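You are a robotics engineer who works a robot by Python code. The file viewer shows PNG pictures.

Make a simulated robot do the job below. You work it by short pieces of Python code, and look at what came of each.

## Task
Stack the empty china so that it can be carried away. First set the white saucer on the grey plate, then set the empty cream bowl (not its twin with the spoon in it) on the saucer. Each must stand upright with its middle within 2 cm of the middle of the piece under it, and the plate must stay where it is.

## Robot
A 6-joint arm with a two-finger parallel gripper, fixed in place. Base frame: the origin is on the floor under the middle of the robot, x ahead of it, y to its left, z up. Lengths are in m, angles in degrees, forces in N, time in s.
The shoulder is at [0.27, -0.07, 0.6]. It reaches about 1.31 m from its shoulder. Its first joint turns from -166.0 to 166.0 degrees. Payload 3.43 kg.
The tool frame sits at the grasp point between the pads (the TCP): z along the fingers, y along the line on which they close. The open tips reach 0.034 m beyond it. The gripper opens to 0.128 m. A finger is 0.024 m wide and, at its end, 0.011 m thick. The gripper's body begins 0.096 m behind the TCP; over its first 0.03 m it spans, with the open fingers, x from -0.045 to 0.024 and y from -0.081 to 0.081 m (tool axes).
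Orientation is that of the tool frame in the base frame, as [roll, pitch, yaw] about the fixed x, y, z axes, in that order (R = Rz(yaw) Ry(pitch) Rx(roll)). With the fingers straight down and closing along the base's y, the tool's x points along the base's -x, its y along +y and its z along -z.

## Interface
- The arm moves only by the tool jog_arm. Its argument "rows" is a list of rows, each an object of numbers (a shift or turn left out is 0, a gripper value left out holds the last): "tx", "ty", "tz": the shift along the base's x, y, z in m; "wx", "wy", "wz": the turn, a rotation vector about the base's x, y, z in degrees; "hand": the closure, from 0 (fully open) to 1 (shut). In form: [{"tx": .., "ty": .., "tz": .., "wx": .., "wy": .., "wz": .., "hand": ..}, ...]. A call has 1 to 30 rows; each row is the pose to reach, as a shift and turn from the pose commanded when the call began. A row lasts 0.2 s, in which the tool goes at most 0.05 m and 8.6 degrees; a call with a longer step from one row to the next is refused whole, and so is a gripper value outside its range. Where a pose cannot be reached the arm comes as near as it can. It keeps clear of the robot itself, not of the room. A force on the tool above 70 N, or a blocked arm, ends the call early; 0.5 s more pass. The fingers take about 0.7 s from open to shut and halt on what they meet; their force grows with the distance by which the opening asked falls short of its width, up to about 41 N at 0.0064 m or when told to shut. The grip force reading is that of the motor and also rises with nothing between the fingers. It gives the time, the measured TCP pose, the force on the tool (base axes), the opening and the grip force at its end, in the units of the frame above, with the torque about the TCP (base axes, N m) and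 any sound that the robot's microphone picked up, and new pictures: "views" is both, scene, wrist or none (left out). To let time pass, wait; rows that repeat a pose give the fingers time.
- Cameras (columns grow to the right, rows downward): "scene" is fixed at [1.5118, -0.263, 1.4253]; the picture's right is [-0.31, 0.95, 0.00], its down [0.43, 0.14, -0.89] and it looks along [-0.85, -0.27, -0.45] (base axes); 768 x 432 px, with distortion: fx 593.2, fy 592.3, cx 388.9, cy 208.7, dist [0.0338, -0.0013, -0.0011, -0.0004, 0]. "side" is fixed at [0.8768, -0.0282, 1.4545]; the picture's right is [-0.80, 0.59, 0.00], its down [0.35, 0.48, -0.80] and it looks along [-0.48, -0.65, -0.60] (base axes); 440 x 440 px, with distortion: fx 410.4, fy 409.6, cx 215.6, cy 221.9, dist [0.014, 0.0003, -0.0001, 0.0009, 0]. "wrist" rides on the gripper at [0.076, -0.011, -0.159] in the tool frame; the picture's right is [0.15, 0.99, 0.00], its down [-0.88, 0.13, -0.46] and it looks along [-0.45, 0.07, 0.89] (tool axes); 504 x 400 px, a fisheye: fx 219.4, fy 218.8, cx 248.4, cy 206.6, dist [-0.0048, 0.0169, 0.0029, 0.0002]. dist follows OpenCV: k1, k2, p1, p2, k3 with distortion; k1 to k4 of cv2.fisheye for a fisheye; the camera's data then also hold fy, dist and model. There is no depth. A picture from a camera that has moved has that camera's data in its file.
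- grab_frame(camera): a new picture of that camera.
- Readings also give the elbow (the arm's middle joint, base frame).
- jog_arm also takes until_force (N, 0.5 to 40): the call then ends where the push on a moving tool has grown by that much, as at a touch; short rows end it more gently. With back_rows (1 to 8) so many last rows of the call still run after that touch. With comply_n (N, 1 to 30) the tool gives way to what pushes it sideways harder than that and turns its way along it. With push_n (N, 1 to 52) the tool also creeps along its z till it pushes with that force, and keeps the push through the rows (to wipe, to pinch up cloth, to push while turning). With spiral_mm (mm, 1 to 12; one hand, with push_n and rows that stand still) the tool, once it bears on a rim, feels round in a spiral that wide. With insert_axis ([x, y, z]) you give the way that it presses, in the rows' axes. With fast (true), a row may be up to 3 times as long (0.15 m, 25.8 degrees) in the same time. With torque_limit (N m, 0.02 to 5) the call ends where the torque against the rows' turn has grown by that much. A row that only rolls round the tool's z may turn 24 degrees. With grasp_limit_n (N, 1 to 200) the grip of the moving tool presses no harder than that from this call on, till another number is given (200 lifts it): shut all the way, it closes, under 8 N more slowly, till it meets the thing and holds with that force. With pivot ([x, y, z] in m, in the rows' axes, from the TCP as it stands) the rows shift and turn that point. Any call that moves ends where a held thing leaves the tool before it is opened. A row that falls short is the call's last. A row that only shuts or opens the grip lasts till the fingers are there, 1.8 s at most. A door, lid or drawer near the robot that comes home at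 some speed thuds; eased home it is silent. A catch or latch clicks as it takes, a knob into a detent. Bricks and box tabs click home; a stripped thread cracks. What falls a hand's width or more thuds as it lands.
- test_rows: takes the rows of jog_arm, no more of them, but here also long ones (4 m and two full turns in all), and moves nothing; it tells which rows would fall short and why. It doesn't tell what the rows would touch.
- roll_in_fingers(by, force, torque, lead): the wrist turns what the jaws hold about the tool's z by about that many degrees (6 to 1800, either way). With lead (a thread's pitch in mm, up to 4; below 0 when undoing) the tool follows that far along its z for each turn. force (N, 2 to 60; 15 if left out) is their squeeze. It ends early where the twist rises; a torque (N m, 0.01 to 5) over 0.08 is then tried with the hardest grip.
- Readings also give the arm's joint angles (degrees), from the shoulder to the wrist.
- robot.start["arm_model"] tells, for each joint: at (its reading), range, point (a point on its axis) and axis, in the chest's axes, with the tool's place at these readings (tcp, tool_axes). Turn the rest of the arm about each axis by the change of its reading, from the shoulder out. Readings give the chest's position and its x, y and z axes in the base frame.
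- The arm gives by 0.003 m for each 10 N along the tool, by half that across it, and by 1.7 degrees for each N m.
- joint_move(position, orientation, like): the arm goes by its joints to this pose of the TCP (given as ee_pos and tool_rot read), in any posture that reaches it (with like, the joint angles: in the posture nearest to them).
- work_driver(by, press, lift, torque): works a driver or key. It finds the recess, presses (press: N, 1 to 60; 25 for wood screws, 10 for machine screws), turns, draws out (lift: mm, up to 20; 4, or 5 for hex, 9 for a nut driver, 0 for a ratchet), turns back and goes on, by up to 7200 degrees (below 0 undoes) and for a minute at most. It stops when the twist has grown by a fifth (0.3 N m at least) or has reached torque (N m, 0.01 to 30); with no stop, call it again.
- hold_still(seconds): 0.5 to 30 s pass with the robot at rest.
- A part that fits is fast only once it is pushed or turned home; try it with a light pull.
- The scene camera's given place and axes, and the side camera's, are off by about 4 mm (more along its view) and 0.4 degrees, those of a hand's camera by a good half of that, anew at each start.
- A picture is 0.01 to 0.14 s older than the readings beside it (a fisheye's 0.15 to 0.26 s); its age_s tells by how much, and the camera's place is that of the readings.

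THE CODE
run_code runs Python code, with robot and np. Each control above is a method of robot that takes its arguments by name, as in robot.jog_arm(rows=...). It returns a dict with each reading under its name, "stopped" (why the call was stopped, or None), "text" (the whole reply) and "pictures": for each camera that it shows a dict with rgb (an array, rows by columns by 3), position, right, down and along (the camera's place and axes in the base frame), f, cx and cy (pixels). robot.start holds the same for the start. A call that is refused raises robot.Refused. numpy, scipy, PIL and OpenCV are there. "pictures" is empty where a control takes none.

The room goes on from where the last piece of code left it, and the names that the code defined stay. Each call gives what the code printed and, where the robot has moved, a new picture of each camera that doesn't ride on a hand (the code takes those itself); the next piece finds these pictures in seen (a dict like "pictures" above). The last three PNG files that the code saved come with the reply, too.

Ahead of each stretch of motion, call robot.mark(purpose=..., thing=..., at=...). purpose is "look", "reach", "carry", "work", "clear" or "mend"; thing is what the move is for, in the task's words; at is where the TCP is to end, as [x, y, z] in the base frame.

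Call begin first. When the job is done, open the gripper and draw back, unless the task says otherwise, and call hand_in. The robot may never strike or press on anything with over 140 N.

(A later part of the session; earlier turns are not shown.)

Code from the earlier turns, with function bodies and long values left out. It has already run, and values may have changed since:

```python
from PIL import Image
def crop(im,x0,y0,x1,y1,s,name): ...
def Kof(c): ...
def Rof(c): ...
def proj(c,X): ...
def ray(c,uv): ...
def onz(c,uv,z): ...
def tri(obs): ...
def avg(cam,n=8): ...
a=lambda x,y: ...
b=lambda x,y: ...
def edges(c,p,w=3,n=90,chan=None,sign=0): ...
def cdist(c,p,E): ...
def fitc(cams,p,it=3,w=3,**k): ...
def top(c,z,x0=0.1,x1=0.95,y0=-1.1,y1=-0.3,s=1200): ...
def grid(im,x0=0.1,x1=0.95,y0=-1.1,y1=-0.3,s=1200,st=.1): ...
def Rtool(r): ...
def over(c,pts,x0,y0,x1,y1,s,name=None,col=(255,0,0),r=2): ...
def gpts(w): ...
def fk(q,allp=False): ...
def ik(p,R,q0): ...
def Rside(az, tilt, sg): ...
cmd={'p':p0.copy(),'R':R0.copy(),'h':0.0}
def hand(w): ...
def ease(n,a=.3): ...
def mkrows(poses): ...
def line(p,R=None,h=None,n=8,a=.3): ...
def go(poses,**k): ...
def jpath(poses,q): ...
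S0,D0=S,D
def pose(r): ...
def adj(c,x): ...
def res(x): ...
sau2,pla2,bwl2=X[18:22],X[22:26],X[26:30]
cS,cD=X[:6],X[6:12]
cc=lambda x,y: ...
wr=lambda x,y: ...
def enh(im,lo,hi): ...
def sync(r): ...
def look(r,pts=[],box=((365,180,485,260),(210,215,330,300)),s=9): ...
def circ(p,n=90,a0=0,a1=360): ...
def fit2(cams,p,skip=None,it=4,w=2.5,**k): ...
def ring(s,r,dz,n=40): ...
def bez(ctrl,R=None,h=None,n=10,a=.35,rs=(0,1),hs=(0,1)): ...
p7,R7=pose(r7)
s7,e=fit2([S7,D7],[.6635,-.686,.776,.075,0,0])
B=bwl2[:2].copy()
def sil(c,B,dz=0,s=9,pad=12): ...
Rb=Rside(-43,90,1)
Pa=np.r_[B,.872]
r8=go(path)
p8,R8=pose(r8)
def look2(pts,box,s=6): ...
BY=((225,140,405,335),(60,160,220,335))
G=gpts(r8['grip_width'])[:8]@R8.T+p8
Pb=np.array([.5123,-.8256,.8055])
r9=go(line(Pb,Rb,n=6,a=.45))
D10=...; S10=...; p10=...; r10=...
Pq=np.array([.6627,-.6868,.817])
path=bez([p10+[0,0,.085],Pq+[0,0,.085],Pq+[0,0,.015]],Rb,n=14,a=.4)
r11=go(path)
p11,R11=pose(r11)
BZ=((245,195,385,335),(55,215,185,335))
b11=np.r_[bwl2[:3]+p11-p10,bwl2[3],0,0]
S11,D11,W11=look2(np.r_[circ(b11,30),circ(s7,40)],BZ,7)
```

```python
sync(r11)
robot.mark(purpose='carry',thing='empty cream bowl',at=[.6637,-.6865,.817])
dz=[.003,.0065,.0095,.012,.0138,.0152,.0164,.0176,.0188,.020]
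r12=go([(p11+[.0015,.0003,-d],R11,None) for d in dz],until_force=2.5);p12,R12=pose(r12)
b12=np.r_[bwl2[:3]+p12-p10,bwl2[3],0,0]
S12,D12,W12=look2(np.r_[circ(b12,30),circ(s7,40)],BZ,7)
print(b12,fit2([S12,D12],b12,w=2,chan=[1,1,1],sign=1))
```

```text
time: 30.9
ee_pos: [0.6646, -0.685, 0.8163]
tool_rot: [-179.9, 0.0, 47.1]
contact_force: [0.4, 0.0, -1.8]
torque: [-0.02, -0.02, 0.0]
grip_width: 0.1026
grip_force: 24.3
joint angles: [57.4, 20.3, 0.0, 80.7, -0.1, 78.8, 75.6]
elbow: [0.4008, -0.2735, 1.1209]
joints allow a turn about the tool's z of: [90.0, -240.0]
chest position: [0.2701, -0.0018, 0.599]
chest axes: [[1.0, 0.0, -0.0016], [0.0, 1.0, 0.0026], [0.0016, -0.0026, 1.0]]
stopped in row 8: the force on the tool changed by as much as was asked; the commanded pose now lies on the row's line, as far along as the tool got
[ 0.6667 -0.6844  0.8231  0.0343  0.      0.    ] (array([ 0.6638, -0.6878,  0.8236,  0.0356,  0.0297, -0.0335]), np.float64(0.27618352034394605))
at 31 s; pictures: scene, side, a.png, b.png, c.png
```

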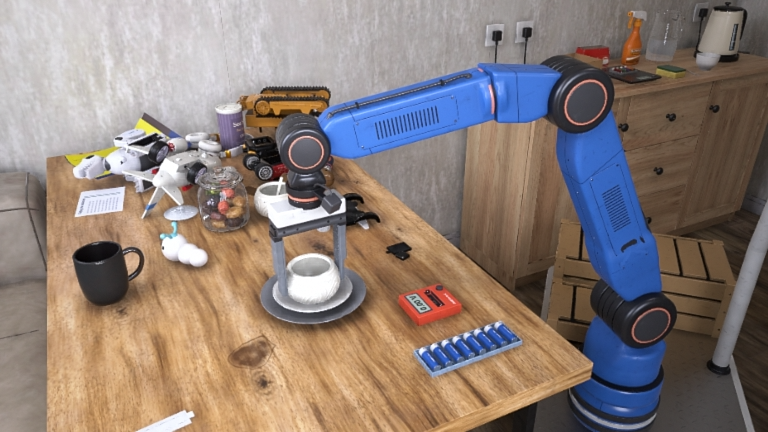

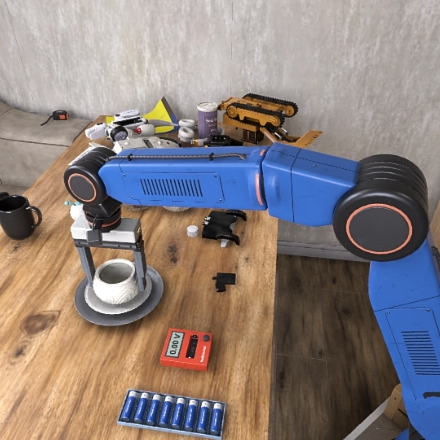

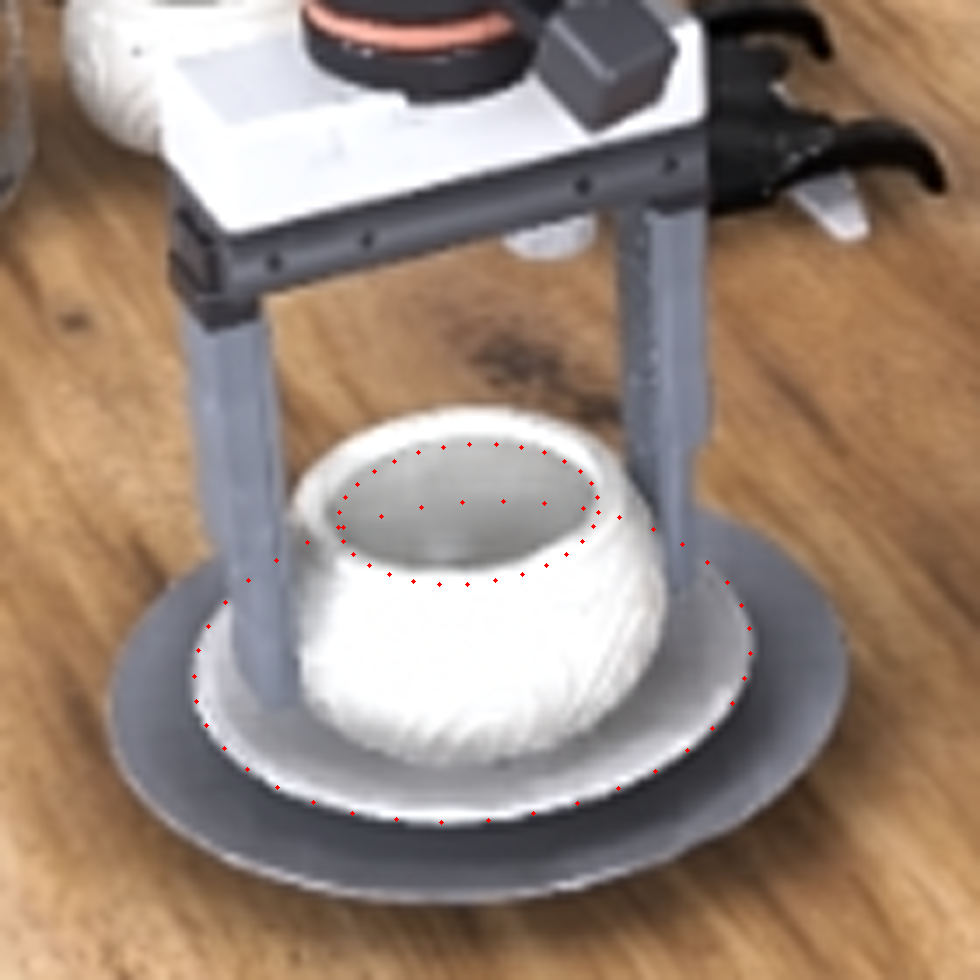

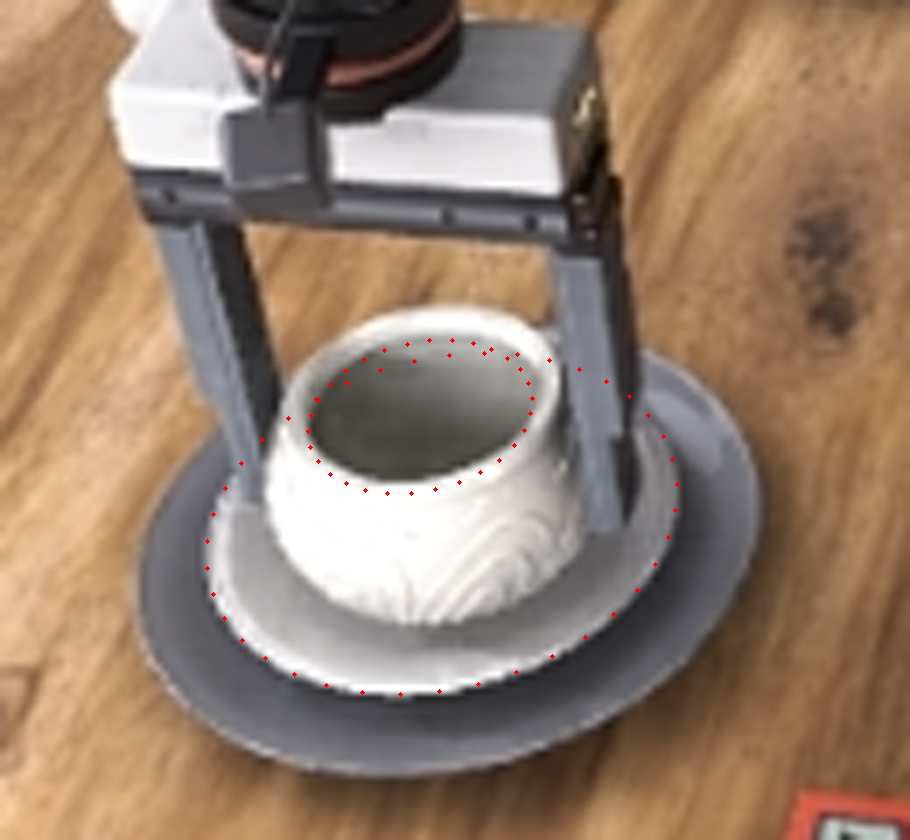

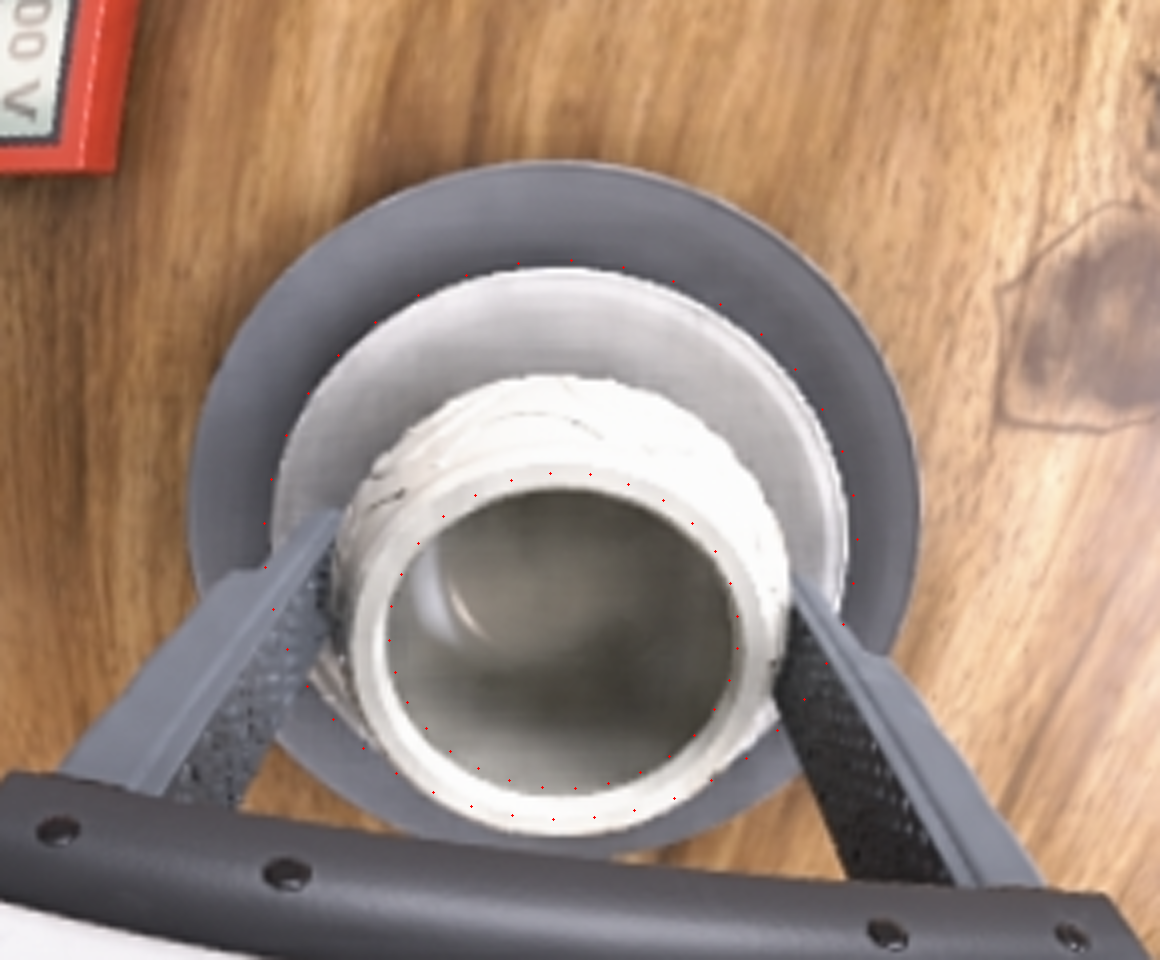

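```python
sync(r12)
Pd=p12+[0,0,-.001];Pu=p12+[0,0,.14]
robot.mark(purpose='clear',thing='empty cream bowl',at=Pu.tolist())
r13=go([(Pd,R12,None),(Pd,R12,hand(.108)),(Pd,R12,0.0)])
if not r13['stopped'] and r13['grip_width']>.12:
    r14=go(line(Pu,n=8,a=.45))
    S14,D14,W14=look2([],BZ,7)
    bf=fit2([S14,D14],[.6638,-.6878,.823,.0355,.03,-.035],w=2,chan=[1,1,1],sign=1);print('bowl',bf)
    print('saucer',fit2([S14,D14,W14],s7[:4],skip=(222,75)))
    print('plate',fit2([S14,D14,W14],pla2,skip=(222,70),chan=[-1,0,1],sign=-1),pla2)
    def dif(A,Bb):
        A=A['rgb'].astype(float);Bb=Bb['rgb'].astype(float);g=np.median(A.reshape(-1,3)/(Bb.reshape(-1,3)+1),0);return np.clip(np.abs(A-Bb*g)*3,0,255).astype(np.uint8)
    Image.fromarray(np.hstack([dif(S0,S14),dif(D0,D14)[:432]])).save('b.png')
```

```text
time: 32.4
ee_pos: [0.6636, -0.6849, 0.8163]
tool_rot: [-179.8, 0.2, 47.0]
contact_force: [1.0, 0.1, 0.8]
mean force: [0.02, -0.13, -0.02]
torque: [0.0, 0.0, -0.01]
grip_width: 0.128
grip_force: 0.0
joint angles: [57.3, 20.4, 0.0, 80.7, -0.2, 78.9, 75.7]
elbow: [0.4022, -0.2731, 1.1208]
joints allow a turn about the tool's z of: [90.0, -240.0]
chest position: [0.2701, -0.0017, 0.599]
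chest axes: [[1.0, 0.0, -0.0015], [0.0, 1.0, 0.0025], [0.0015, -0.0025, 1.0]]
time: 34.4
ee_pos: [0.6644, -0.6841, 0.9588]
tool_rot: [-179.8, 0.2, 47.0]
contact_force: [0.3, -0.2, 1.2]
torque: [0.01, -0.03, 0.01]
grip_width: 0.128
grip_force: 0.0
joint angles: [57.2, 20.9, 0.0, 63.1, -0.2, 95.9, 75.7]
elbow: [0.4023, -0.2787, 1.1209]
joints allow a turn about the tool's z of: [90.0, -240.0]
chest position: [0.2701, -0.0017, 0.599]
chest axes: [[1.0, 0.0, -0.0015], [0.0, 1.0, 0.0025], [0.0015, -0.0025, 1.0]]
bowl (array([ 0.6646, -0.6875,  0.8241,  0.0358,  0.0243, -0.0562]), np.float64(0.30054962801990875))
saucer (array([ 0.6646, -0.6868,  0.7756,  0.0746]), np.float64(0.23887245131678722))
plate (array([ 0.6639, -0.6853,  0.7687,  0.0993]), np.float64(0.27821885396059043)) [ 0.6639 -0.6851  0.7699  0.1001]
at 34 s; pictures: scene, side, a.png, c.png, b.png
```

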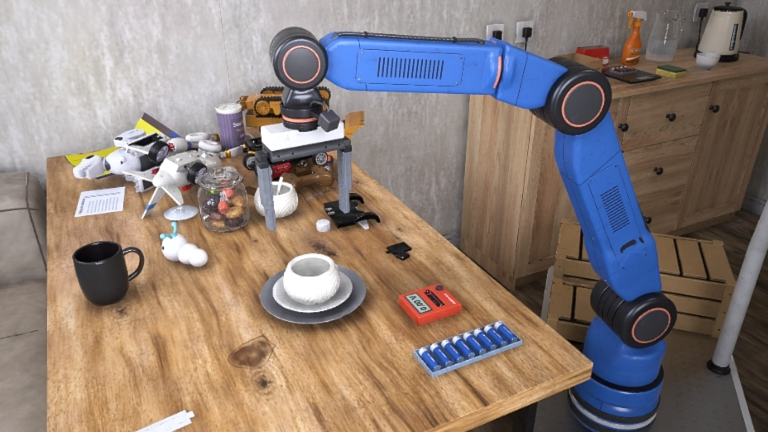

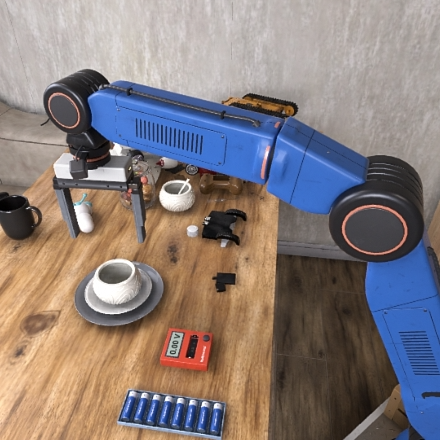

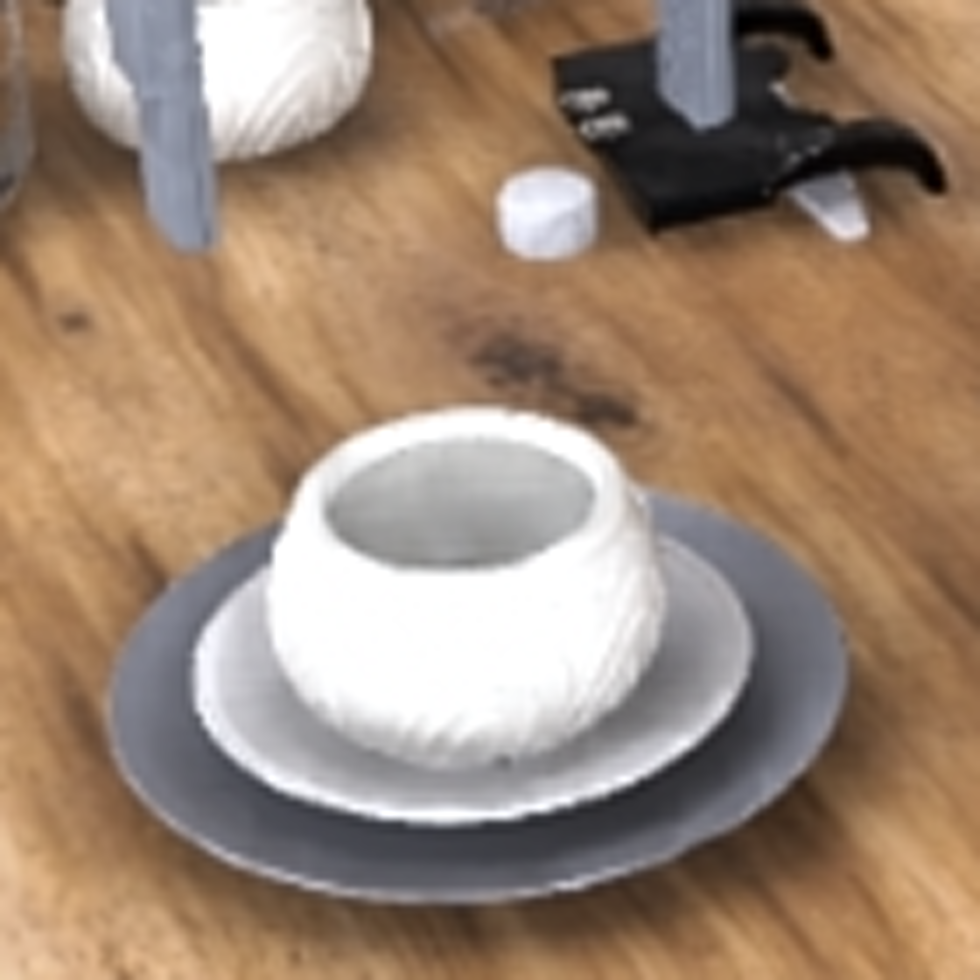

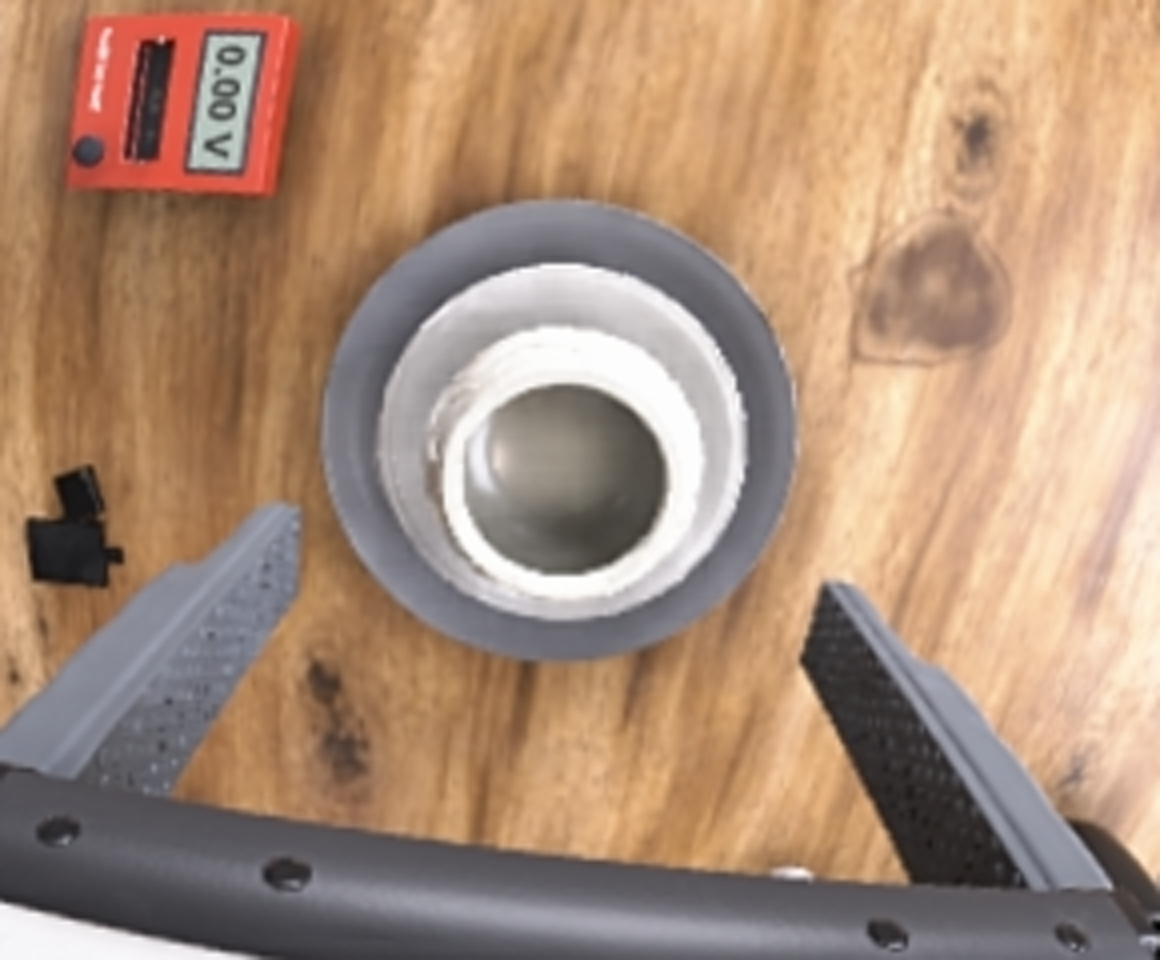

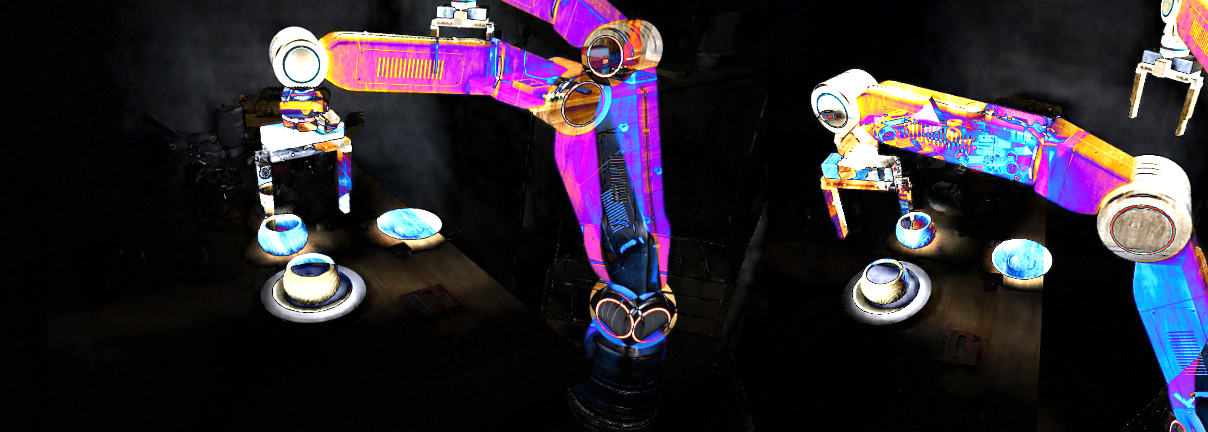

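Request:
hand_in()

```text
Handed in.
```

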